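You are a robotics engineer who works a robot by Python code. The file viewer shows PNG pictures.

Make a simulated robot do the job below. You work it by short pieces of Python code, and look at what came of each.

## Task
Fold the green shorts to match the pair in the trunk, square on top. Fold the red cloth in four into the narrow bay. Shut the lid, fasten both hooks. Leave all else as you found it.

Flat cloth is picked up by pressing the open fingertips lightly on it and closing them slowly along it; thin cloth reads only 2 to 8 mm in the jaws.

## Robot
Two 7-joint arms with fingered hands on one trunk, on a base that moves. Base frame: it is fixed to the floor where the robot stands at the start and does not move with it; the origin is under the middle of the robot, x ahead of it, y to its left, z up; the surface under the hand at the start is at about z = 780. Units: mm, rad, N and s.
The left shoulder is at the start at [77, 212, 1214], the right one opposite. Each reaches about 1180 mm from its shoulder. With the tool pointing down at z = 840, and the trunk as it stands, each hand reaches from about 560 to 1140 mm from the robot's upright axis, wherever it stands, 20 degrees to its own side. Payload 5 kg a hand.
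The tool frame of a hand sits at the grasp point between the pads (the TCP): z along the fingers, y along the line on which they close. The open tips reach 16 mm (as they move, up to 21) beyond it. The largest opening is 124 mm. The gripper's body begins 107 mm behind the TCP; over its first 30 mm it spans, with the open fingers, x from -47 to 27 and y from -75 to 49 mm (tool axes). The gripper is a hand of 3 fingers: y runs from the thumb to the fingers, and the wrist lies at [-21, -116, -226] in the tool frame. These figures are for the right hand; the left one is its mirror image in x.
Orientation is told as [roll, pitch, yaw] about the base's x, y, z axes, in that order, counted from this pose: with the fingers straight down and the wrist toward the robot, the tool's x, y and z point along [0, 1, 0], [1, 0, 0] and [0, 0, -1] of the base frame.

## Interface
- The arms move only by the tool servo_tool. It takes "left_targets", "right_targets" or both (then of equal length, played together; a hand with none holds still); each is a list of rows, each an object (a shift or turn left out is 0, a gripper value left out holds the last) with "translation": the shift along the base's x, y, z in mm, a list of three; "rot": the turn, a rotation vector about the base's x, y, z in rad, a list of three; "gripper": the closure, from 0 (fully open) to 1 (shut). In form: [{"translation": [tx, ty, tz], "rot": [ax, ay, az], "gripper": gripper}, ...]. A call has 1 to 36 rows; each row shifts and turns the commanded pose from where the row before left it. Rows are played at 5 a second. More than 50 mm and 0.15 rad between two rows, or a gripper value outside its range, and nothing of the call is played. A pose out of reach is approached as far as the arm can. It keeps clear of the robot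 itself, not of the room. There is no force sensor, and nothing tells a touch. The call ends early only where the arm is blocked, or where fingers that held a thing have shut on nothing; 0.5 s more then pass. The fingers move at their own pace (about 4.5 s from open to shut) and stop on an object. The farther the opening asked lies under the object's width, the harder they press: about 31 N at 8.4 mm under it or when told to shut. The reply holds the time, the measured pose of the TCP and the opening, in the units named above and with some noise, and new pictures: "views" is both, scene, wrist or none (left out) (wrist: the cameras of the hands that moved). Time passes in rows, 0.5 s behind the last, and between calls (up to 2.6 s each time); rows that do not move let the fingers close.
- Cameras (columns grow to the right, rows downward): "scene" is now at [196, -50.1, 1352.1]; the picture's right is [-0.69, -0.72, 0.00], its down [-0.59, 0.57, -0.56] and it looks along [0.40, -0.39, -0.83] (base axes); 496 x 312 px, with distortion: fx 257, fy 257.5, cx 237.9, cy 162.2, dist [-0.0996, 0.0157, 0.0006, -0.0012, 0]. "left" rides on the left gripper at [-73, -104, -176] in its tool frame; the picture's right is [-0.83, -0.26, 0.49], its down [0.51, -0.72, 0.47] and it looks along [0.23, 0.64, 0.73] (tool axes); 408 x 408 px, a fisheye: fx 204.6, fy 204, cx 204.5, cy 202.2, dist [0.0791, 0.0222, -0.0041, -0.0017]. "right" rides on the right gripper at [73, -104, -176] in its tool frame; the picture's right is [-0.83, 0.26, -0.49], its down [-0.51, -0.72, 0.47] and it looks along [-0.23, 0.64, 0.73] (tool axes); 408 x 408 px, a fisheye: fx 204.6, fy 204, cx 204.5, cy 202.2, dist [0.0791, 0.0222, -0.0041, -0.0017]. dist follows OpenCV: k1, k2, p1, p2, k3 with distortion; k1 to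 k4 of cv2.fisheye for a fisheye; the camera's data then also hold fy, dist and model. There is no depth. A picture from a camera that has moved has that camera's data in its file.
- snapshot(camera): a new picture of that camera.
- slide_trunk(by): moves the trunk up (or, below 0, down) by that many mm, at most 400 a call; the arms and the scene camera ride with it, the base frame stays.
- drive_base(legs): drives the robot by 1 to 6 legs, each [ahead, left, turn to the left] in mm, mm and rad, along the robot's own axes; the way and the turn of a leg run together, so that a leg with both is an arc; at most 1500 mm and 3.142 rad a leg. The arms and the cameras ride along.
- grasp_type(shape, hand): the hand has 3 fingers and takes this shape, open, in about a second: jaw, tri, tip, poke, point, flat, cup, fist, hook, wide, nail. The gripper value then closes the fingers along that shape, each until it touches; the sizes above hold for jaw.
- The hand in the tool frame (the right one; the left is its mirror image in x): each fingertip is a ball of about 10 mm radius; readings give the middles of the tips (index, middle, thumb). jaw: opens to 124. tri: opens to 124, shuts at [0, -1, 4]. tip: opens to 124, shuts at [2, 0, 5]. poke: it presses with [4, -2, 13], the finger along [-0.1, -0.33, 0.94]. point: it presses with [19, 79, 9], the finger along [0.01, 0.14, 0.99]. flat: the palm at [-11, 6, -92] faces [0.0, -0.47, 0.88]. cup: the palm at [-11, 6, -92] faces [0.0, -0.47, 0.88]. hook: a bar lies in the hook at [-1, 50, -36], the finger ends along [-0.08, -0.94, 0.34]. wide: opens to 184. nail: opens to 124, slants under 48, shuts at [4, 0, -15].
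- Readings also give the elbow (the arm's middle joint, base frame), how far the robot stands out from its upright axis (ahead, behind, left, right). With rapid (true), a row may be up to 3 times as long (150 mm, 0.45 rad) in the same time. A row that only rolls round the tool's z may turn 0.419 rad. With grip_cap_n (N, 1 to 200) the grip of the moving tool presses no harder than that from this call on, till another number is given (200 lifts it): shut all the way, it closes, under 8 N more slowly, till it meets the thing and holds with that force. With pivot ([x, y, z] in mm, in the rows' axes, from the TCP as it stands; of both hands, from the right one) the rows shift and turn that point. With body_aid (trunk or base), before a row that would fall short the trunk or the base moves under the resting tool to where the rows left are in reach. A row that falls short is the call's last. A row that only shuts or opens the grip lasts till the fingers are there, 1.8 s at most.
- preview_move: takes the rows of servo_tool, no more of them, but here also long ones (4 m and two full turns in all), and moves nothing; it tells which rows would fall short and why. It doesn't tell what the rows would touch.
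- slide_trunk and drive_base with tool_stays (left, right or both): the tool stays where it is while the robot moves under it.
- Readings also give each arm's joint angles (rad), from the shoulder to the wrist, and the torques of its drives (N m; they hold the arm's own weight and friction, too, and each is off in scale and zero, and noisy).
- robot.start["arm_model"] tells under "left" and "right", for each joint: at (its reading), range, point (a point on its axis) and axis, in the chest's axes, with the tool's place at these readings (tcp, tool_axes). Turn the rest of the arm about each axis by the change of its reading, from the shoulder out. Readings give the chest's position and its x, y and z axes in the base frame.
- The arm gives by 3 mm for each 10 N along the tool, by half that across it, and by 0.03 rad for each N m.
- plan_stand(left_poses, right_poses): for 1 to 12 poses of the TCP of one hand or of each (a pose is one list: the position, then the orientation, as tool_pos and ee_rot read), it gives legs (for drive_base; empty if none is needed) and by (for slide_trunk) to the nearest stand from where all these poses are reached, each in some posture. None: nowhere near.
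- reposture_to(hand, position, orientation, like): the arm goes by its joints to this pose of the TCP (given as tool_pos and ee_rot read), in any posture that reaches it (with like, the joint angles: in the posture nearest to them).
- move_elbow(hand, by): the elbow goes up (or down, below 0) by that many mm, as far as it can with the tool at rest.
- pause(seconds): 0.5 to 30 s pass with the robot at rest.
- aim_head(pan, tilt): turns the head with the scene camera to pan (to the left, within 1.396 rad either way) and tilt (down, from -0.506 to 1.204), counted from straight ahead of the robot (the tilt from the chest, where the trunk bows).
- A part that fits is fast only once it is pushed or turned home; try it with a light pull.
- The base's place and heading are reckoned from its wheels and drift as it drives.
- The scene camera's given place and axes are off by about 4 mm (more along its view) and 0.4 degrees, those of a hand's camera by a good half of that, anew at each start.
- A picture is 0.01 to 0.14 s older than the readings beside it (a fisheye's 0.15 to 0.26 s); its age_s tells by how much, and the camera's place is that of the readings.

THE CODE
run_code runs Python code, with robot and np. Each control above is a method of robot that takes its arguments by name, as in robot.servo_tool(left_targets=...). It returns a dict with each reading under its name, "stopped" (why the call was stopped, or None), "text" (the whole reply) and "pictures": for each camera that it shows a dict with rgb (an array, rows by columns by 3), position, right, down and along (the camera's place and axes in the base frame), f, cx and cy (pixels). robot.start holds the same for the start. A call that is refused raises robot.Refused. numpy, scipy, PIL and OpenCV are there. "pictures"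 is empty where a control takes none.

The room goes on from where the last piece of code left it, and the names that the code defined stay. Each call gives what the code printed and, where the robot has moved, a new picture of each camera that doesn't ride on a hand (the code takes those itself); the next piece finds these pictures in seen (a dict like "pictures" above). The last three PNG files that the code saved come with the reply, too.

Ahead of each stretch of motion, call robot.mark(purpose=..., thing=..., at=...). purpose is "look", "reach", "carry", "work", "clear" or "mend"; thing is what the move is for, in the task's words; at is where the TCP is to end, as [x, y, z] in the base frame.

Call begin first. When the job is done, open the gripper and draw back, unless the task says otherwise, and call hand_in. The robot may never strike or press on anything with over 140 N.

Request:
begin()

```text
The code runs in /workdir/runs/start0.
t: 0.0
left_tool_pos: [508.1, -1.1, 941.4]
left_ee_rot: [-0.003, -0.005, -0.005]
left_grip_width: 123.7
left_shape: jaw
left_fingertips: [[-8.8, 71.2, 4.2], [15.7, 70.9, 5.1], [0.0, -72.2, 2.7]]
left_joint angles: [0.627, -0.414, -0.429, 2.475, -0.614, -2.011, -0.089]
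left_joint torques: [16.06, -13.46, -2.66, 9.5, 0.32, 0.91, 0.23]
left_elbow: [160.9, 6.0, 788.0]
right_tool_pos: [556.2, -567.9, 922.1]
right_ee_rot: [0.0, -0.007, 0.005]
right_grip_width: 123.7
right_shape: jaw
right_fingertips: [[8.7, 71.4, 3.7], [-16.0, 72.4, 4.9], [-0.6, -72.3, 2.2]]
right_joint angles: [0.318, 2.262, -0.574, 2.082, 0.328, -0.077, 1.803]
right_joint torques: [14.51, 31.71, 14.05, -5.43, -0.21, -0.39, 0.18]
right_elbow: [162.3, -593.0, 1492.1]
trunk travel left (down, up): [-408.0, 155.0]
robot x, y, heading: [4.4, 1.7, -0.001]
stands out: [650.0, 270.0, 300.0, 700.0]
chest position: [59.4, 0.1, 1223.2]
chest axes: [[0.8736, 0.0, -0.4866], [0.0, 1.0, 0.0], [0.4866, 0.0, 0.8736]]
head pan, tilt: [-0.768, 0.972]
at 0 s; pictures: scene
```

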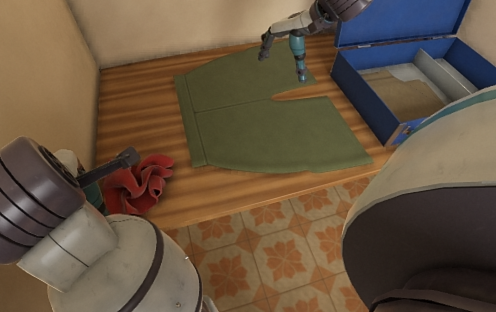

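```python
import numpy as np, cv2
from PIL import Image
print(robot.start.keys())
print(robot.start['text'])
print(robot.start['arm_model'])
def save(p,name,s=3):
    im=Image.fromarray(p['rgb']); im=im.resize((im.width*s,im.height*s),Image.LANCZOS); im.save(name)
P={}
for c in ['scene','left','right']:
    r=robot.snapshot(camera=c)
    p=r['pictures'][c]; P[c]=p
    print(c,{k:v for k,v in p.items() if k!='rgb'})
    save(p,c+'.png',3 if c=='scene' else 2)
```

```text
dict_keys(['stopped', 'text', 't', 'left_tool_pos', 'left_ee_rot', 'left_grip_width', 'left_shape', 'left_fingertips', 'left_joint angles', 'left_joint torques', 'left_elbow', 'right_tool_pos', 'right_ee_rot', 'right_grip_width', 'right_shape', 'right_fingertips', 'right_joint angles', 'right_joint torques', 'right_elbow', 'trunk travel left (down, up)', 'robot x, y, heading', 'stands out', 'chest position', 'chest axes', 'head pan, tilt', 'pictures', 'arm_model'])
t: 0.0
left_tool_pos: [508.1, -1.1, 941.4]
left_ee_rot: [-0.003, -0.005, -0.005]
left_grip_width: 123.7
left_shape: jaw
left_fingertips: [[-8.8, 71.2, 4.2], [15.7, 70.9, 5.1], [0.0, -72.2, 2.7]]
left_joint angles: [0.627, -0.414, -0.429, 2.475, -0.614, -2.011, -0.089]
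left_joint torques: [16.06, -13.46, -2.66, 9.5, 0.32, 0.91, 0.23]
left_elbow: [160.9, 6.0, 788.0]
right_tool_pos: [556.2, -567.9, 922.1]
right_ee_rot: [0.0, -0.007, 0.005]
right_grip_width: 123.7
right_shape: jaw
right_fingertips: [[8.7, 71.4, 3.7], [-16.0, 72.4, 4.9], [-0.6, -72.3, 2.2]]
right_joint angles: [0.318, 2.262, -0.574, 2.082, 0.328, -0.077, 1.803]
right_joint torques: [14.51, 31.71, 14.05, -5.43, -0.21, -0.39, 0.18]
right_elbow: [162.3, -593.0, 1492.1]
trunk travel left (down, up): [-408.0, 155.0]
robot x, y, heading: [4.4, 1.7, -0.001]
stands out: [650.0, 270.0, 300.0, 700.0]
chest position: [59.4, 0.1, 1223.2]
chest axes: [[0.8736, 0.0, -0.4866], [0.0, 1.0, 0.0], [0.4866, 0.0, 0.8736]]
head pan, tilt: [-0.768, 0.972]
{'left': {'at': [0.62727, -0.41382, -0.42918, 2.47505, -0.61366, -2.00992, -0.08866], 'range': [[-1.15192, 2.96706], [-0.40143, 2.56563], [-2.56563, 2.56563], [0.03491, 2.51327], [-2.86234, 2.86234], [-2.00713, 2.00713], [-3.00197, 3.00197]], 'point': [[20.0, 127.9, 0.0], [20.0, 211.7, 0.0], [97.1, 154.0, -106.4], [300.0, 5.7, -330.6], [326.0, -2.6, -187.4], [317.6, 21.5, 111.8], [368.0, 21.2, 89.8]], 'axis': [[0.0, -1.0, 0.0], [0.8096, 0.0, 0.5869], [-0.5374, 0.402, 0.7413], [-0.5515, -0.8326, 0.0518], [0.0279, -0.0804, -0.9964], [0.0293, -0.9963, 0.0813], [-0.9162, 0.0057, 0.4006]], 'slides': [False, False, False, False, False, False, False], 'tcp': [529.0, -1.1, -27.9], 'tool_axes': [[0.0062, 1.0, -0.0001], [0.8713, -0.0054, 0.4907], [0.4906, -0.0031, -0.8714]]}, 'right': {'at': [0.31765, 2.26107, -0.57386, 2.08253, 0.32812, -0.0761, 1.8038], 'range': [[-1.15192, 2.96706], [-0.40143, 2.56563], [-2.56563, 2.56563], [0.03491, 2.51327], [-2.86234, 2.86234], [-2.00713, 2.00713], [-3.00197, 3.00197]], 'point': [[20.0, -128.0, 0.0], [20.0, -211.7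, 0.0], [-8.6, -322.4, 86.8], [-41.8, -593.0, 284.5], [96.5, -612.5, 242.6], [368.8, -589.6, 118.2], [419.3, -589.5, 96.2]], 'axis': [[0.0, -1.0, 0.0], [-0.95, 0.0, -0.3123], [-0.1989, -0.771, 0.6049], [0.3134, 0.5348, 0.7847], [0.907, 0.0761, -0.4142], [0.3874, 0.235, 0.8915], [0.9169, 0.0022, -0.399]], 'slides': [False, False, False, False, False, False, False], 'tcp': [580.5, -567.9, -21.2], 'tool_axes': [[-0.0037, 1.0, -0.0031], [0.8705, 0.0047, 0.4922], [0.4922, -0.0008, -0.8705]]}}
scene {'position': array([ 196. ,  -50.1, 1352.1]), 'right': array([-0.6948, -0.7192,  0.    ]), 'down': array([-0.5944,  0.5742, -0.563 ]), 'along': array([ 0.4049, -0.3912, -0.8265]), 'f': 257.0, 'cx': 237.9, 'cy': 162.2, 'fy': 257.5, 'dist': array([-0.0996,  0.0157,  0.0006, -0.0012,  0.    ]), 'model': 'radial', 'age_s': 0.105}
left {'position': array([ 402.9,  -72.2, 1116.7]), 'right': array([-0.2649, -0.8297, -0.4912]), 'down': array([-0.7163,  0.5104, -0.476 ]), 'along': array([ 0.6456,  0.2257, -0.7295]), 'f': 204.6, 'cx': 204.5, 'cy': 202.2, 'fy': 204.0, 'dist': array([ 0.0791,  0.0222, -0.0041, -0.0017]), 'model': 'fisheye', 'age_s': 0.239}
right {'position': array([ 449.7, -495.7, 1097.5]), 'right': array([ 0.2618, -0.8288,  0.4946]), 'down': array([-0.7168, -0.5101, -0.4753]), 'along': array([ 0.6462, -0.2301, -0.7276]), 'f': 204.6, 'cx': 204.5, 'cy': 202.2, 'fy': 204.0, 'dist': array([ 0.0791,  0.0222, -0.0041, -0.0017]), 'model': 'fisheye', 'age_s': 0.214}
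at 0 s; pictures: scene.png, left.png, right.png
```

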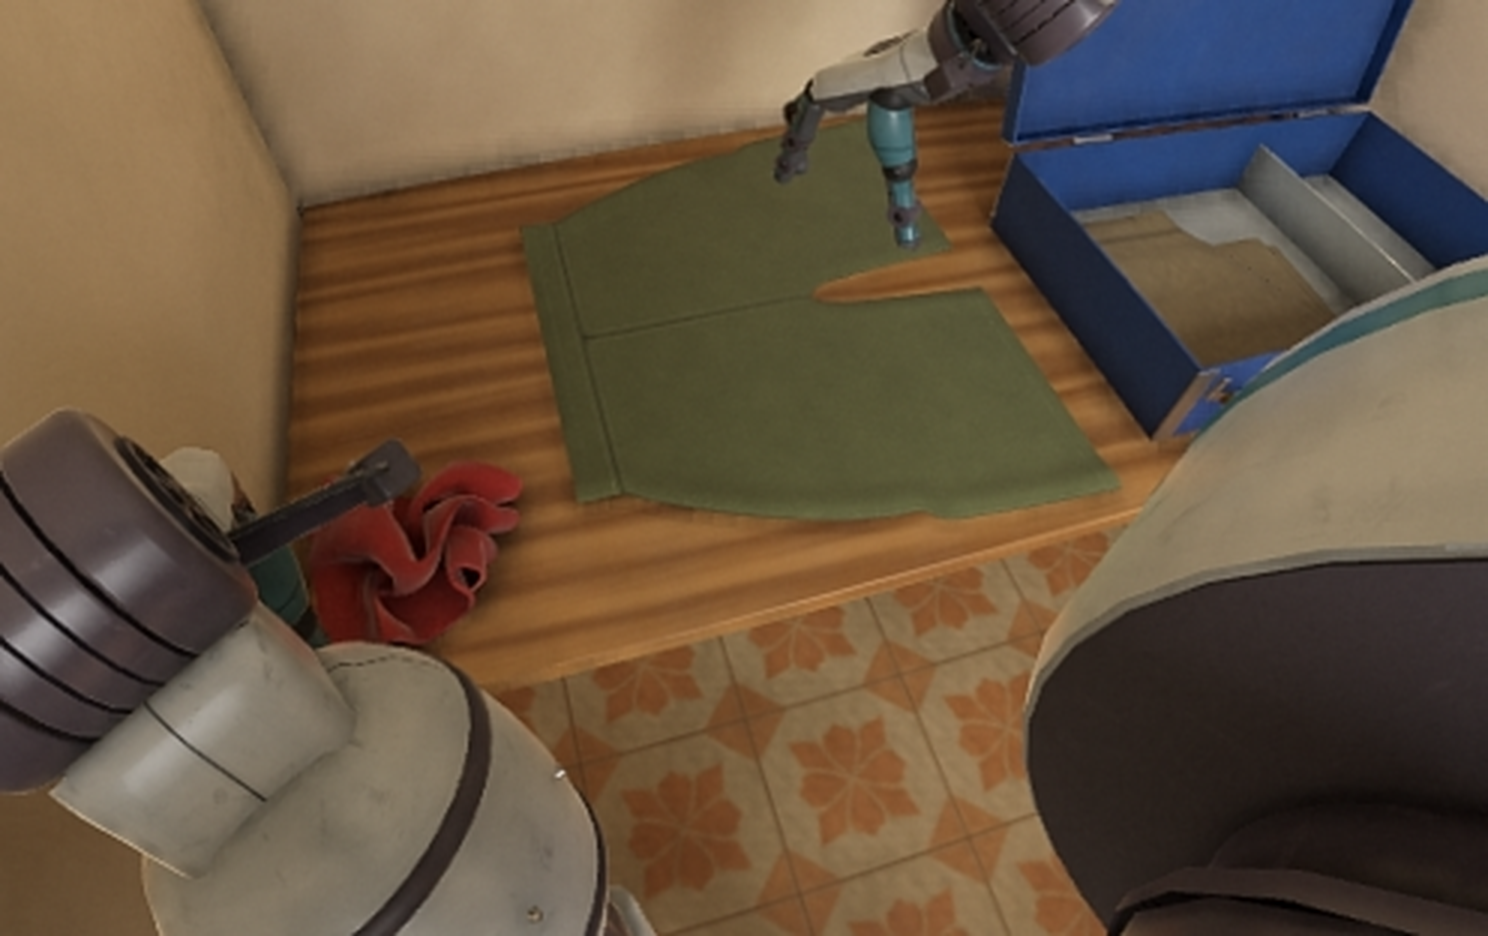

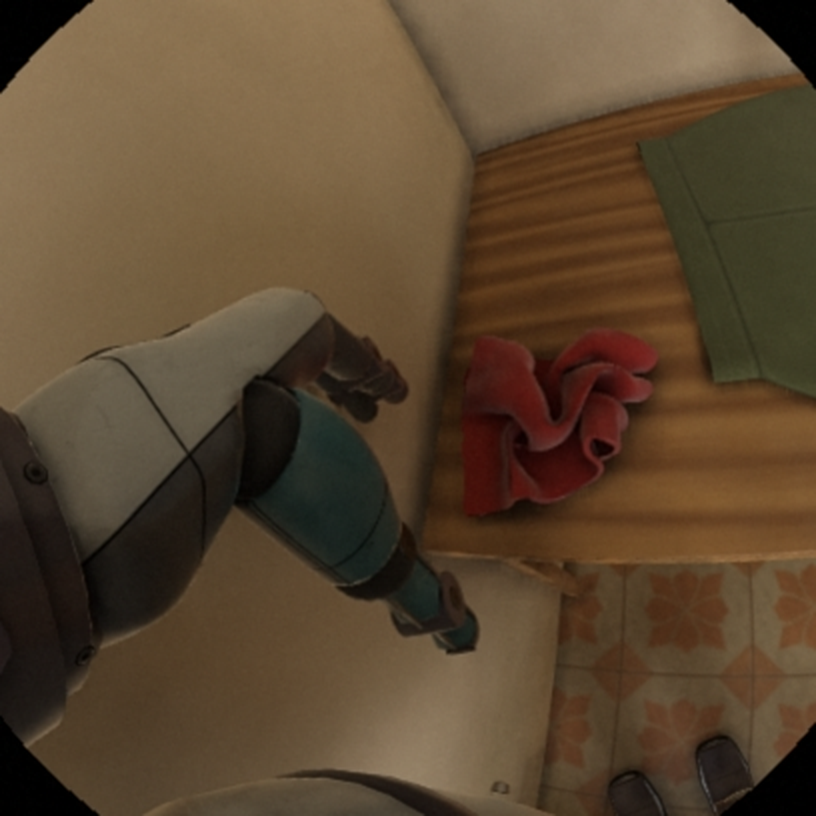

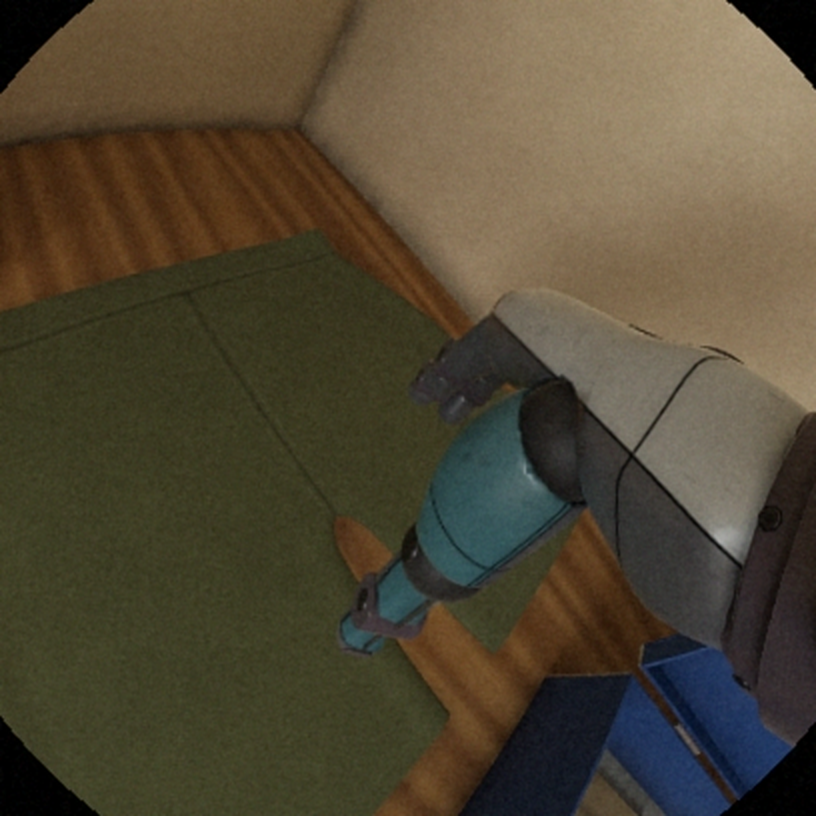

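```python
def Rc(p): return np.array([p['right'],p['down'],p['along']])
def proj(p,X):
    X=np.asarray(X,float); sh=X.shape[:-1]
    c=(X.reshape(-1,3)-p['position'])@Rc(p).T
    d=p['dist']
    if p['model']=='fisheye':
        r=np.hypot(c[:,0],c[:,1])+1e-9; th=np.arctan2(r,c[:,2])
        td=th*(1+d[0]*th**2+d[1]*th**4+d[2]*th**6+d[3]*th**8)
        u=c[:,0]/r*td; v=c[:,1]/r*td
        bad=th>1.4
    else:
        z=np.where(c[:,2]>1,c[:,2],1); x=c[:,0]/z; y=c[:,1]/z; r2=x*x+y*y
        k=1+d[0]*r2+d[1]*r2**2+d[4]*r2**3
        u=x*k+2*d[2]*x*y+d[3]*(r2+2*x*x); v=y*k+d[2]*(r2+2*y*y)+2*d[3]*x*y
        bad=(c[:,2]<1)|(r2>3)
    o=np.stack([u*p['f']+p['cx'],v*p['fy']+p['cy']],-1); o[bad]=-1000
    return o.reshape(sh+(2,))
def ray(p,uv):
    K=np.array([[p['f'],0,p['cx']],[0,p['fy'],p['cy']],[0,0,1.]])
    if p['model']=='fisheye':
        u=(uv[0]-p['cx'])/p['f']; v=(uv[1]-p['cy'])/p['fy']; td=np.hypot(u,v)+1e-12; d=p['dist']; th=td
        for i in range(30): th=td/(1+d[0]*th**2+d[1]*th**4+d[2]*th**6+d[3]*th**8)
        c=np.array([u/td*np.sin(th),v/td*np.sin(th),np.cos(th)])
    else:
        q=cv2.undistortPointsIter(np.array([[uv]],float),K,np.array(p['dist']),None,None,(3,50,1e-9))[0,0]
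        c=np.array([q[0],q[1],1]); c/=np.linalg.norm(c)
    return c@Rc(p)
def hit(p,uv,z=780,s=1):
    uv=((uv[0]+.5)/s-.5,(uv[1]+.5)/s-.5)
    d=ray(p,uv); t=(z-p['position'][2])/d[2]; return p['position']+t*d
def tri(obs):
    A=np.zeros((3,3)); b=np.zeros(3); L=[]
    for p,uv,s in obs:
        uv=((uv[0]+.5)/s-.5,(uv[1]+.5)/s-.5); d=ray(p,uv); M=np.eye(3)-np.outer(d,d); A+=M; b+=M@p['position']; L.append((M,p['position']))
    X=np.linalg.solve(A,b); return X.round(1),[round(float(np.linalg.norm(M@(X-o))),1) for M,o in L]
np.set_printoptions(suppress=True,precision=3)
S=P['scene']
pts={'tbl back-left':(302,208),'tbl front a':(490,688),'tbl front b':(1130,515),'back edge b':(1000,105),'waist far':(523,228),'waist near':(579,501),'hem near out':(1119,487),'hem near in':(983,289),'crotch':(813,294),'hem far in':(951,249),'trunk FL bottom':(1155,440),'trunk BL bottom':(992,222)}
for k,v in pts.items(): print(k,hit(S,v,780,3).round())
print(tri([(S,(302,208),3),(P['left'],(476,155),2),(P['right'],(299,129),2)]))
print(tri([(S,(523,228),3),(P['left'],(638,143),2),(P['right'],(319,230),2)]))
print(tri([(S,(579,501),3),(P['left'],(715,382),2)]))
print(tri([(S,(813,294),3),(P['right'],(339,516),2)]))
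print(tri([(S,(983,289),3),(P['right'],(449,714),2)]))
print(tri([(S,(951,249),3),(P['right'],(494,653),2)]))
print('trunk BL top',tri([(S,(1016,152),3),(P['right'],(631,676),2)]))
print('trunk BL bot',tri([(S,(992,222),3),(P['right'],(546,677),2)]))
```

```text
tbl back-left [1144. -243.  780.]
tbl front a [462. -66. 780.]
tbl front b [ 194. -570.  780.]
back edge b [  670. -1081.   780.]
waist far [ 903. -416.  780.]
waist near [ 550. -224.  780.]
hem near out [ 217. -591.  780.]
hem near in [ 461. -722.  780.]
crotch [ 585. -576.  780.]
hem far in [ 526. -753.  780.]
trunk FL bottom [ 219. -668.  780.]
trunk BL bottom [ 522. -834.  780.]
(array([1114.7, -243.8,  794.9]), [6.7, 6.5, 0.2])
(array([ 870.5, -403.8,  805.2]), [4.0, 4.5, 2.2])
(array([ 526. , -212.4,  818.1]), [0.3, 0.3])
(array([ 580.9, -569.9,  786.5]), [0.1, 0.1])
(array([ 461.2, -722.2,  779.4]), [0.7, 0.7])
(array([ 525.7, -755. ,  779.5]), [1.5, 1.5])
trunk BL top (array([ 513.6, -816. ,  886.4]), [0.2, 0.2])
trunk BL bot (array([ 514.4, -814.3,  793.7]), [0.5, 0.5])
at 0 s; pictures: none, as the robot has not moved
```

```python
TH=np.radians(-28.0)
# table frame: a = ahead (into the table), l = to the left
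def setframe(th):
    global TH,EA,EL
    TH=th; EA=np.array([np.cos(th),np.sin(th),0]); EL=np.array([-np.sin(th),np.cos(th),0])
setframe(TH)
def W(a,l,z): return a*EA+l*EL+np.array([0,0,z])
def T(X): X=np.asarray(X,float); return np.array([X@EA,X@EL,X[2]])
def ortho(p,name=None,z=780,ar=(380,1200),lr=(-1150,450),s=0.9,grid=100,gain=1.0,marks=None):
    H=int((ar[1]-ar[0])*s); Wd=int((lr[1]-lr[0])*s)
    a=ar[1]-np.arange(H)/s; l=lr[1]-np.arange(Wd)/s
    A,L=np.meshgrid(a,l,indexing='ij')
    X=A[...,None]*EA+L[...,None]*EL+np.array([0,0,z])
    uv=proj(p,X).astype(np.float32)
    im=cv2.remap(p['rgb'],uv[...,0],uv[...,1],cv2.INTER_CUBIC)
    im=np.clip(im.astype(float)*gain,0,255).astype(np.uint8)
    if grid:
        ov=im.copy()
        for aa in range(int(np.ceil(ar[0]/grid))*grid,int(ar[1])+1,grid):
            y=int(round((ar[1]-aa)*s)); cv2.line(ov,(0,y),(Wd,y),(255,255,255),1); cv2.putText(im,str(aa),(2,y-2),0,0.45,(255,255,0),1);cv2.putText(ov,str(aa),(2,y-2),0,0.45,(255,255,0),1)
        for ll in range(int(np.ceil(lr[0]/grid))*grid,int(lr[1])+1,grid):
            x=int(round((lr[1]-ll)*s)); cv2.line(ov,(x,0),(x,H),(255,255,255),1); cv2.putText(im,str(ll),(x+2,12),0,0.45,(255,255,0),1);cv2.putText(ov,str(ll),(x+2,12),0,0.45,(255,255,0),1)
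        im=cv2.addWeighted(im,0.75,ov,0.25,0)
    if marks:
        for m in marks: cv2.circle(im,(int(round((lr[1]-m[1])*s)),int(round((ar[1]-m[0])*s))),4,(0,255,255),1)
    if name: Image.fromarray(im).save(name)
    return im
ortho(P['scene'],'o1.png',lr=(-900,500),s=1);ortho(P['left'],'o2.png',lr=(-900,500),s=1,gain=1.4);ortho(P['right'],'o3.png',lr=(-900,500),s=1,gain=1.4)
```

```text
at 0 s; pictures: o1.png, o2.png, o3.png
```

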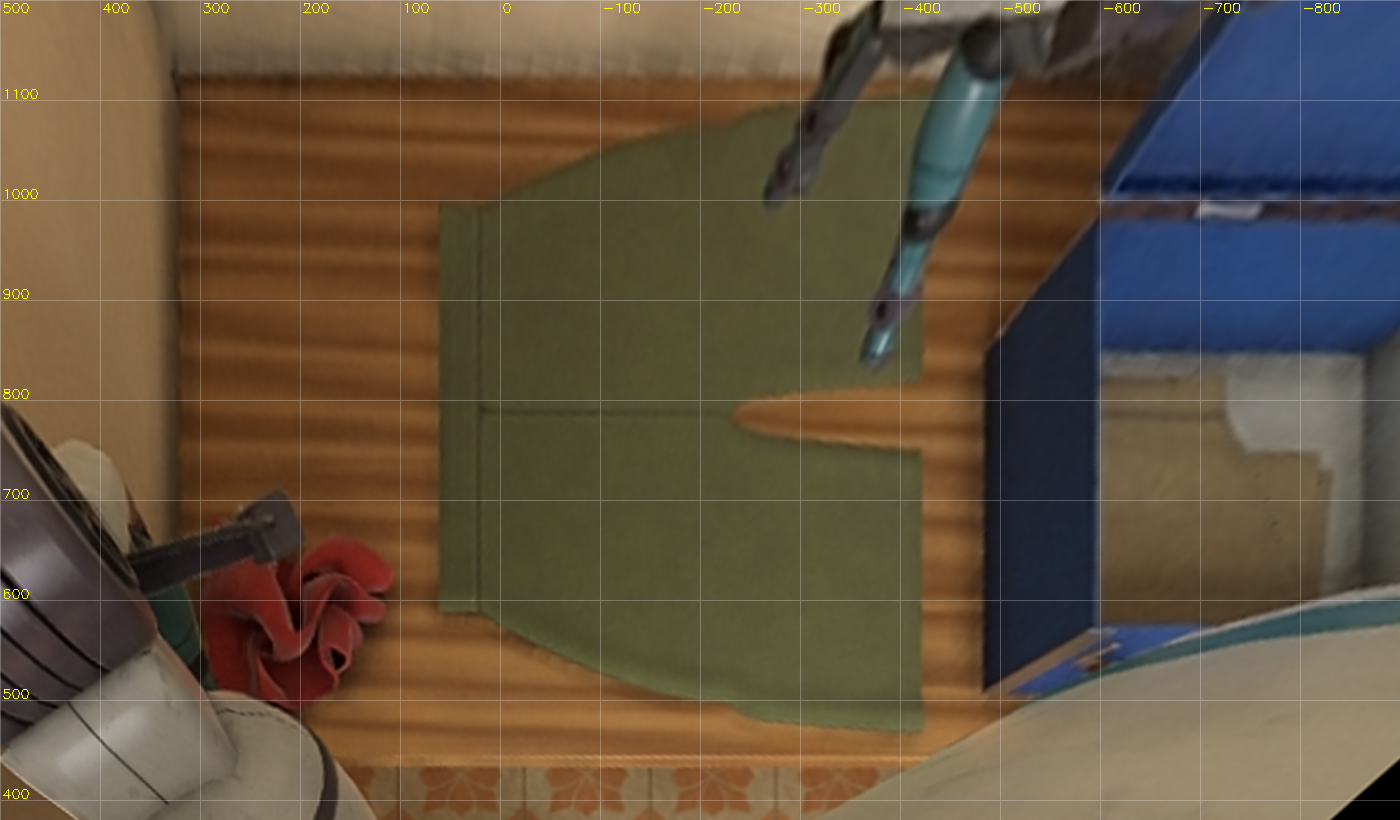

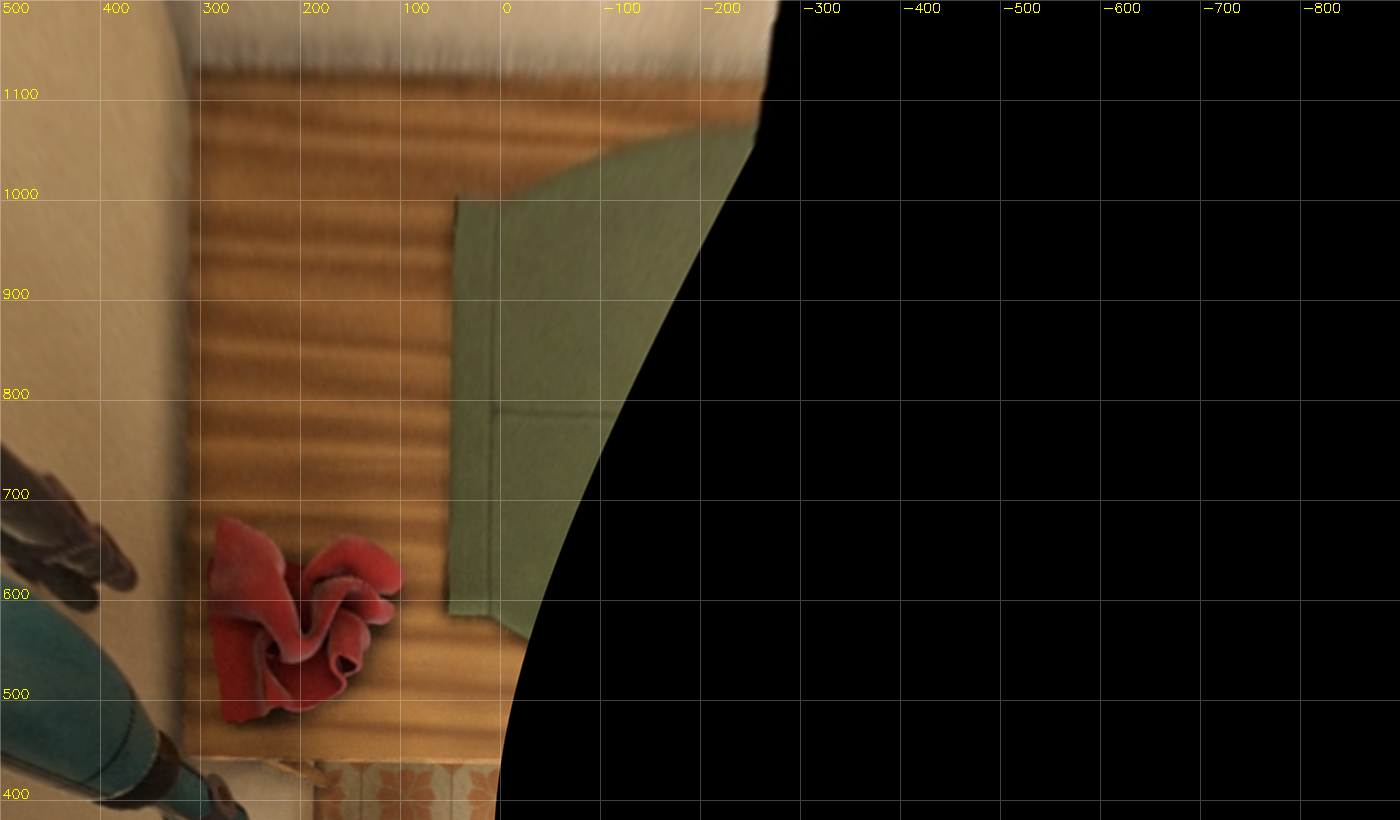

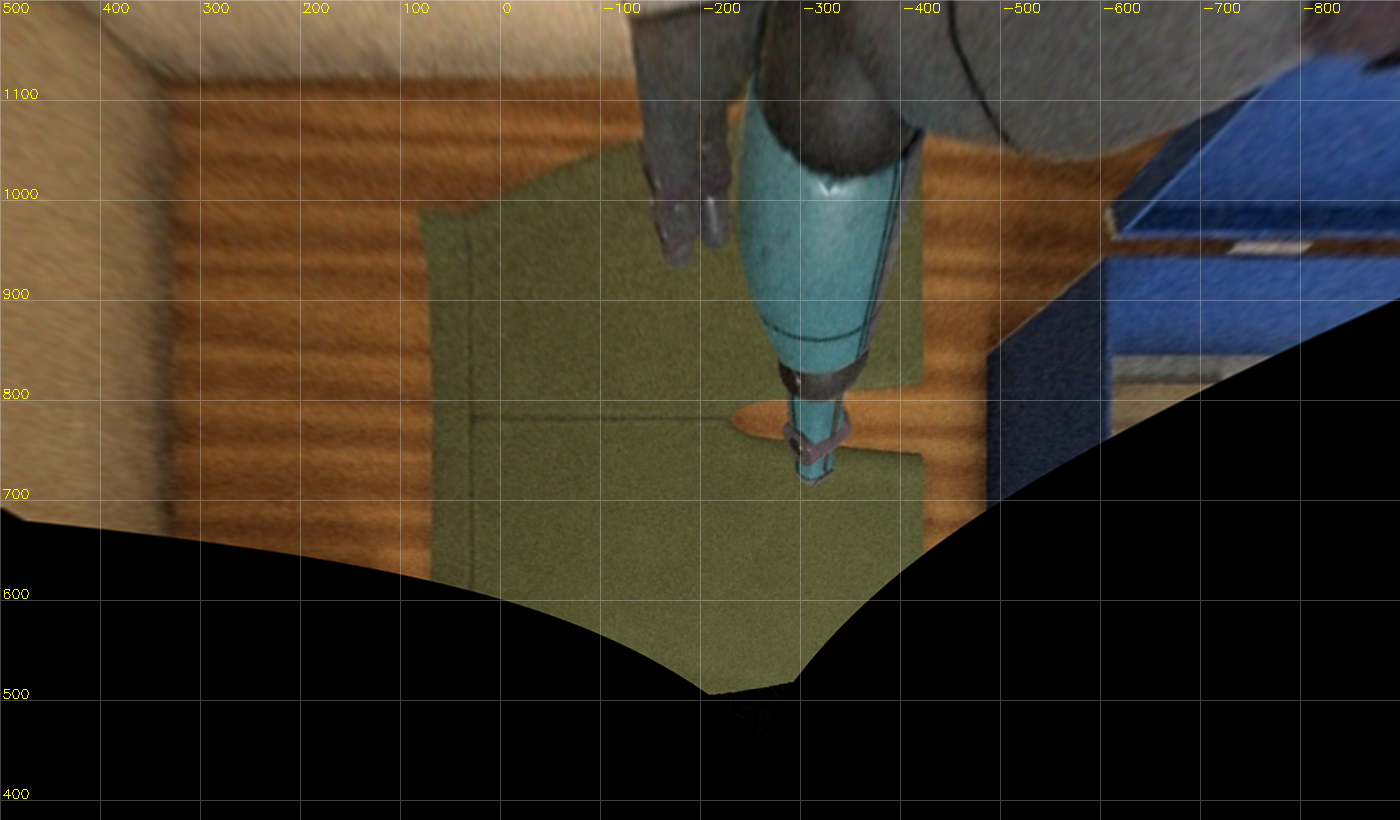

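```python
L=P['left']
for uv in [(635,795),(725,775),(720,740),(545,780),(560,600)]: print(uv,T(hit(L,uv,0,2)).round(),T(hit(L,uv,50,2)).round())
im=Image.fromarray(S['rgb'][0:160,320:496]).resize((176*7,160*7),Image.BICUBIC); im.save('c.png')
print(T(robot.start['left_tool_pos']),T(robot.start['right_tool_pos']),T(robot.start['left_elbow']),T(robot.start['right_elbow']))
help(robot)
```

```text
(635, 795) [  7. 115.   0.] [ 24. 115.  50.]
(725, 775) [ 68. -75.   0.] [ 82. -66.  50.]
(720, 740) [145. -59.   0.] [156. -51.  50.]
(545, 780) [  8. 323.   0.] [ 25. 314.  50.]
(560, 600) [454. 330.   0.] [451. 321.  50.]
[449.142 237.567 941.4  ] [ 757.708 -240.306  922.1  ] [139.249  80.836 788.   ] [ 421.699 -447.393 1492.1  ]
Help on Robot in module __main__ object:

class Robot(builtins.object)
 |  Methods defined here:
 |
 |  __copy__ lambda self, *memo
 |
 |  __deepcopy__ lambda self, *memo
 |
 |  __getattr__(self, name)
 |
 |  __init__(self)
 |      Initialize self.  See help(type(self)) for accurate signature.
 |
 |  ----------------------------------------------------------------------
 |  Data descriptors defined here:
 |
 |  __dict__
 |      dictionary for instance variables
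 |
 |  __weakref__
 |      list of weak references to the object
 |
 |  ----------------------------------------------------------------------
 |  Data and other attributes defined here:
 |
 |  Refused = <class '__main__.Refused'>
at 0 s; pictures: c.png
```

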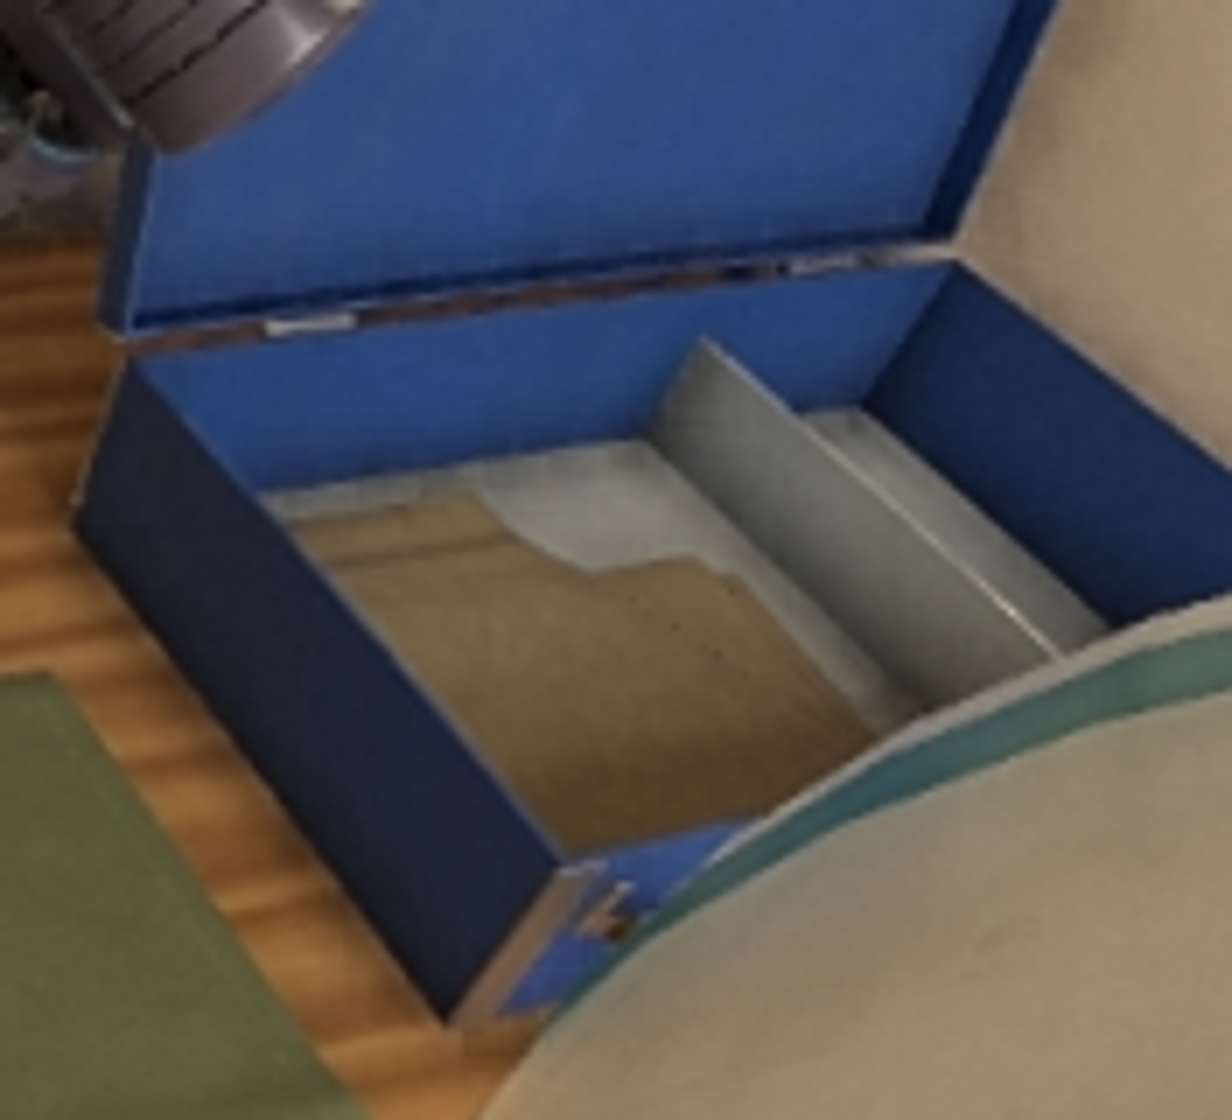

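```python
from scipy.spatial.transform import Rotation as Rot
from scipy.optimize import least_squares
AM=robot.start['arm_model']
R0=np.array([[0,1,0],[1,0,0],[0,0,-1.]]).T
def R_from(e): return Rot.from_euler('xyz',e).as_matrix()@R0
def e_from(R): return Rot.from_matrix(R@R0.T).as_euler('xyz')
def rv(v): return Rot.from_rotvec(v).as_matrix()
def fk(h,q,chest):
    m=AM[h]; R=np.eye(3); t=np.zeros(3); pts=[]; axs=[]
    for i in range(7):
        p=np.array(m['point'][i]); a=np.array(m['axis'][i]); a=a/np.linalg.norm(a)
        pts.append(R@p+t); axs.append(R@a)
        Ri=cv2.Rodrigues(a*(q[i]-m['at'][i]))[0]
        t=R@(p-Ri@p)+t; R=R@Ri
    cp,cR=chest
    return cp+cR@(R@np.array(m['tcp'])+t), cR@R@np.array(m['tool_axes']).T, np.array(pts)@cR.T+cp, np.array(axs)@cR.T
def chest_of(r): return np.array(r['chest position']),np.array(r['chest axes']).T
ST=robot.start
for h in ['left','right']:
    p,R,pts,ax=fk(h,ST[h+'_joint angles'],chest_of(ST)); print(p,e_from(R)); print(pts.round())
for k,uv,z in [('BR top',(1370,113),886),('BL top',(1016,152),886),('FL top',(1202,372),886),('div back top',(1261,145),870),('div back bot',(1238,188),785),('BR bot',(1329,175),785)]: print(k,T(hit(S,uv,z,3)).round())
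```

```text
[507.653  -0.94  941.16 ] [-0.003 -0.003 -0.005]
[[  77.  128. 1213.]
 [  77.  212. 1213.]
 [  92.  154. 1083.]
 [ 160.    6.  788.]
 [ 253.   -3.  901.]
 [ 391.   22. 1166.]
 [ 425.   21. 1122.]]
[ 556.525 -568.596  922.759] [-0.003 -0.007  0.005]
[[  77. -128. 1213.]
 [  77. -212. 1213.]
 [  94. -322. 1303.]
 [ 161. -593. 1492.]
 [ 262. -612. 1389.]
 [ 439. -590. 1148.]
 [ 473. -590. 1104.]]
BR top [  828. -1009.   886.]
BL top [ 837. -480.  886.]
FL top [ 502. -475.  886.]
div back top [ 812. -818.  870.]
div back bot [ 838. -859.  785.]
BR bot [  837. -1025.   785.]
at 0 s; pictures: none, as the robot has not moved
```

```python
def cur(r):
    global ST
    ST={**ST,**r}; return r
def show(r=None,keys=('left','right')):
    r=r or ST
    print('t',r['t'],'stopped',r.get('stopped'),'base',r['robot x, y, heading'],'chest',r['chest position'],'travel',r['trunk travel left (down, up)'])
    for h in keys:
        print(h,'T',T(r[h+'_tool_pos']).round(1),'rot',r[h+'_ee_rot'],'w',r[h+'_grip_width'],'elbow',T(r[h+'_elbow']).round(),'q',r[h+'_joint angles'],'tq',r[h+'_joint torques'])
robot.mark(purpose='reach',thing='green shorts',at=[556,-568,992])
r=cur(robot.servo_tool(right_targets=[{'translation':[0,0,35]}]*2))
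tgt=W(0,-180,0); b=np.array(r['robot x, y, heading'])
robot.mark(purpose='reach',thing='green shorts',at=list(W(556,-748,992)))
d=tgt[:2]-b[:2]
r=cur(robot.drive_base(legs=[[float(d[0]),float(d[1]),float(TH-b[2])]]))
print(r['text'])
show()
P={c:robot.snapshot(camera=c)['pictures'][c] for c in ['scene','left','right']}
save(P['scene'],'scene.png',3); save(P['right'],'right.png',3)
```

```text
t: 3.8
left_tool_pos: [326.9, -374.1, 941.0]
left_ee_rot: [-0.003, -0.003, -0.492]
left_grip_width: 123.7
left_shape: jaw
left_fingertips: [[-8.8, 71.2, 4.2], [15.7, 70.9, 5.1], [0.0, -72.2, 2.7]]
left_joint angles: [0.627, -0.414, -0.429, 2.475, -0.614, -2.011, -0.089]
left_joint torques: [15.69, -14.92, -2.45, 9.42, 0.32, 0.82, 0.1]
left_elbow: [22.1, -206.0, 788.0]
right_tool_pos: [104.3, -896.6, 993.6]
right_ee_rot: [-0.002, -0.005, -0.482]
right_grip_width: 123.7
right_shape: jaw
right_fingertips: [[8.7, 71.4, 3.7], [-16.0, 72.4, 4.9], [-0.6, -72.3, 2.2]]
right_joint angles: [0.379, 2.417, -0.606, 2.094, 0.394, 0.042, 1.834]
right_joint torques: [13.81, 29.37, 13.26, -7.7, 0.1, -0.56, 0.26]
right_elbow: [-244.0, -686.8, 1551.0]
trunk travel left (down, up): [-408.0, 155.0]
robot x, y, heading: [-125.9, -138.1, -0.489]
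stands out: [650.0, 270.0, 300.0, 670.0]
chest position: [-68.6, -162.5, 1223.3]
chest axes: [[0.7711, -0.4097, -0.4874], [0.4684, 0.8835, -0.0015], [0.4312, -0.2272, 0.8732]]
head pan, tilt: [-0.768, 0.972]
t 3.8 stopped None base [-125.9, -138.1, -0.489] chest [-68.6, -162.5, 1223.3] travel [-408.0, 155.0]
left T [ 464.3 -176.8  941. ] rot [-0.003, -0.003, -0.492] w 123.7 elbow [ 116. -172.  788.] q [0.627, -0.414, -0.429, 2.475, -0.614, -2.011, -0.089] tq [15.69, -14.92, -2.45, 9.42, 0.32, 0.82, 0.1]
right T [ 513.  -742.7  993.6] rot [-0.002, -0.005, -0.482] w 123.7 elbow [ 107. -721. 1551.] q [0.379, 2.417, -0.606, 2.094, 0.394, 0.042, 1.834] tq [13.81, 29.37, 13.26, -7.7, 0.1, -0.56, 0.26]
at 4 s; pictures: scene, scene.png, right.png
```

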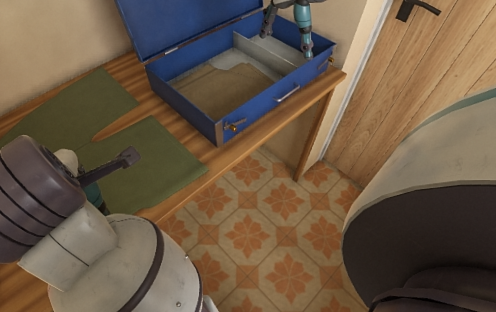

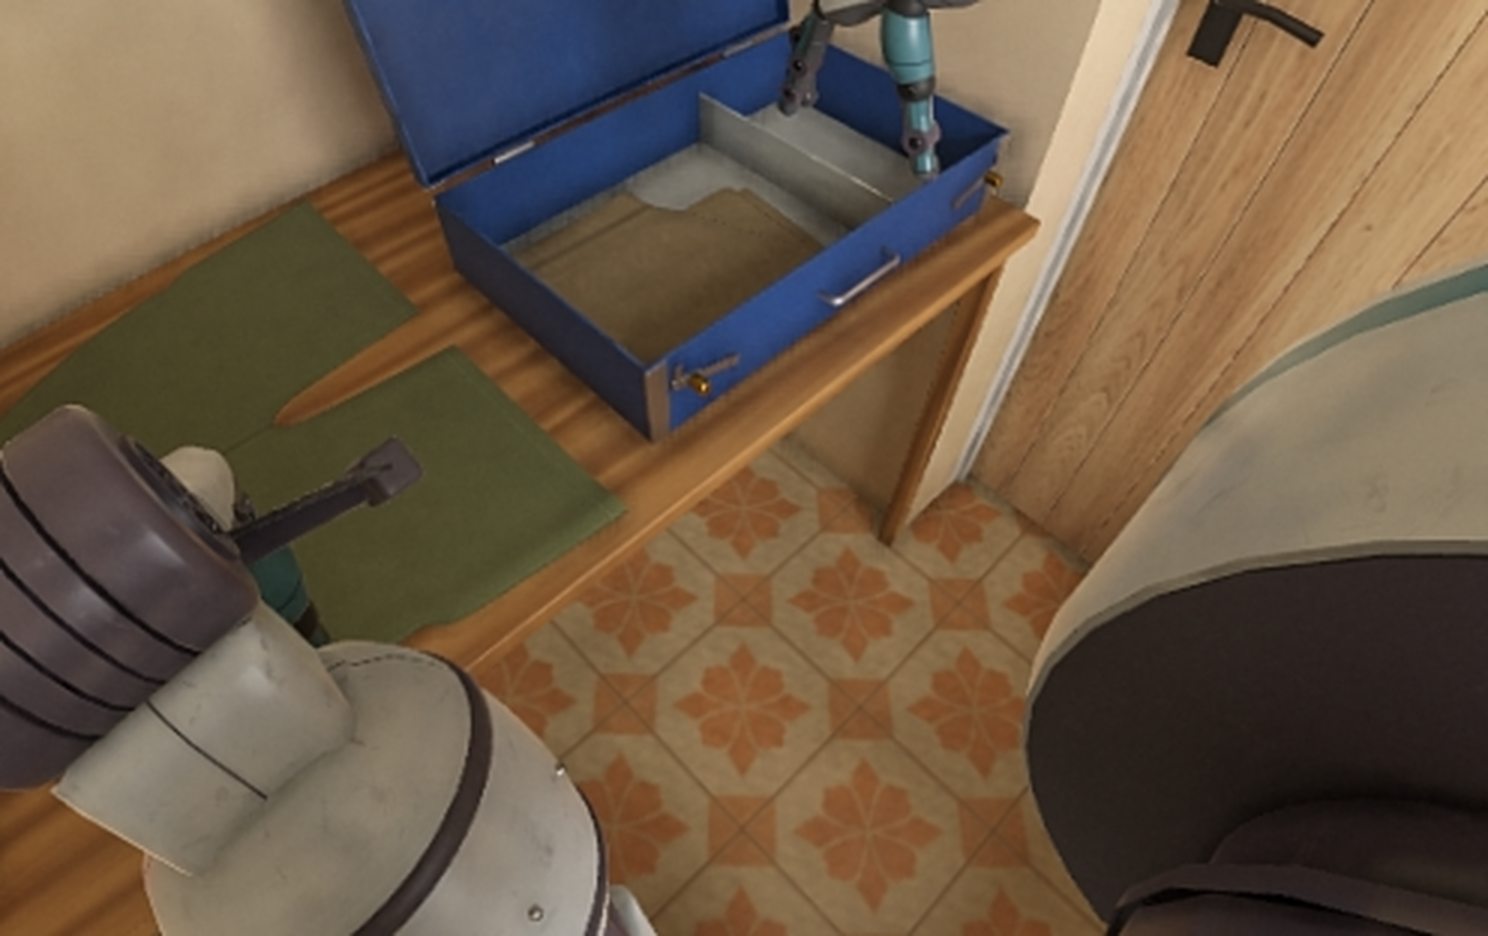

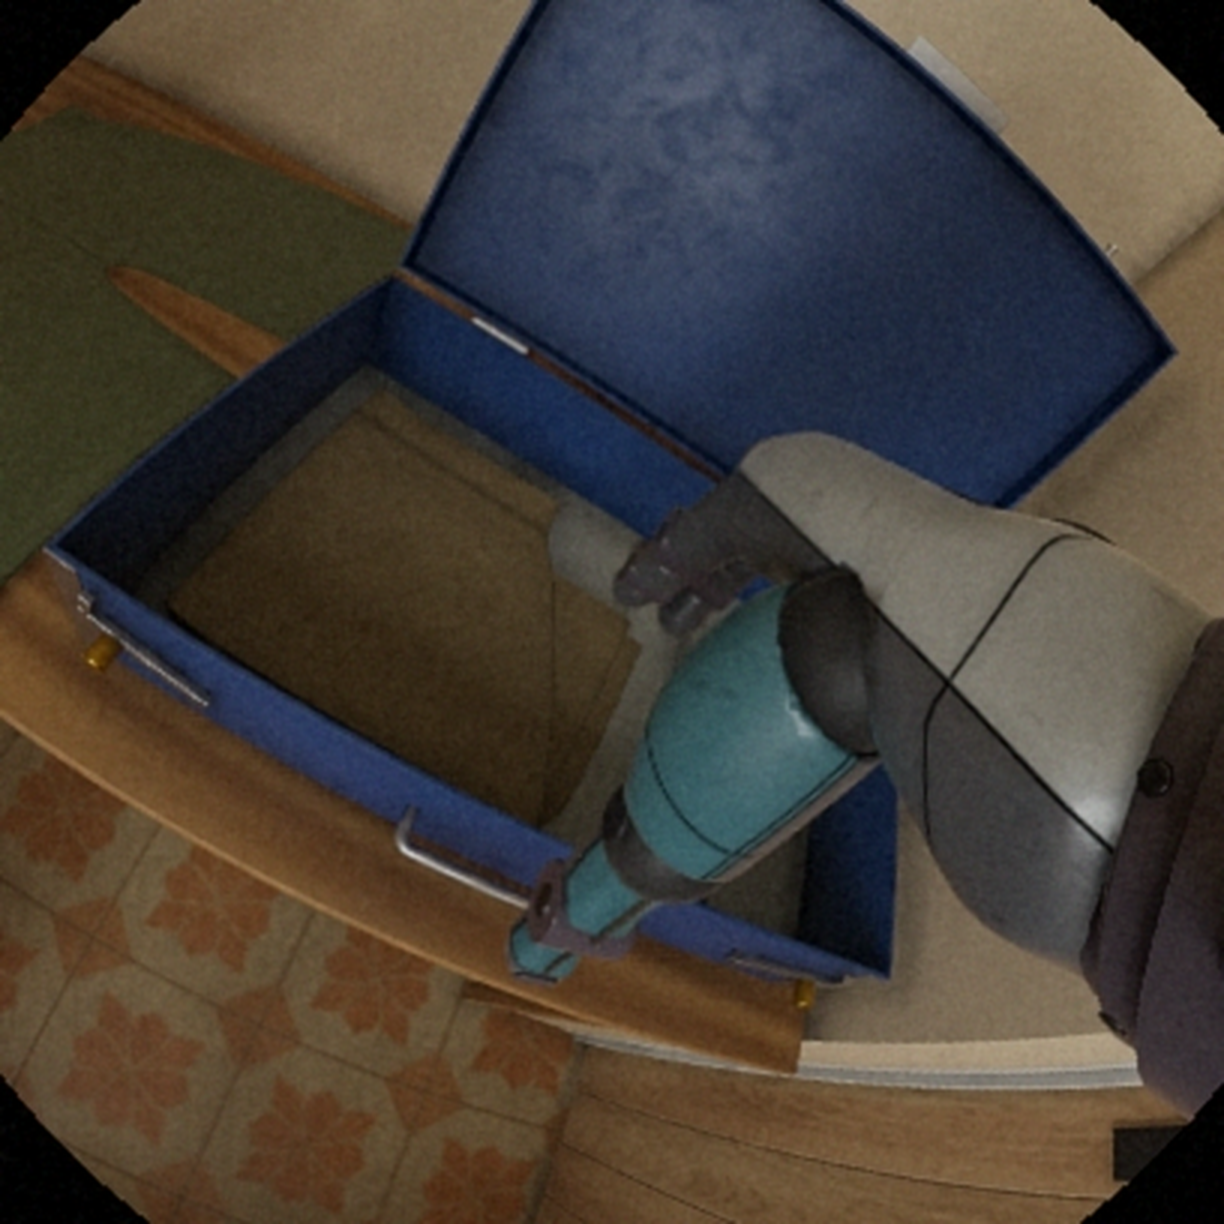

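```python
def snap(c,n=12):
    ps=[robot.snapshot(camera=c)['pictures'][c] for i in range(n)]
    p=dict(ps[-1]); p['rgbf']=np.mean([q['rgb'].astype(float) for q in ps],0); p['rgb']=np.clip(p['rgbf']+.5,0,255).astype(np.uint8)
    for k in ['position','right','down','along']: p[k]=np.mean([q[k] for q in ps],0)
    return p
P={c:snap(c,24) for c in ['scene','left','right']}
P1=dict(P)
print(np.std(P['right']['rgbf']-robot.snapshot(camera='right')['pictures']['right']['rgb']))
ortho(P['right'],'o1.png',z=800,ar=(440,900),lr=(-1080,-440),s=2,grid=50,gain=2.0)
ortho(P['scene'],'o2.png',z=800,ar=(440,900),lr=(-1080,-440),s=2,grid=50,gain=1.6)
print(robot.snapshot(camera='scene')['text'])
```

```text
2.5968724443517917
taken
at 4 s; pictures: o1.png, o2.png
```

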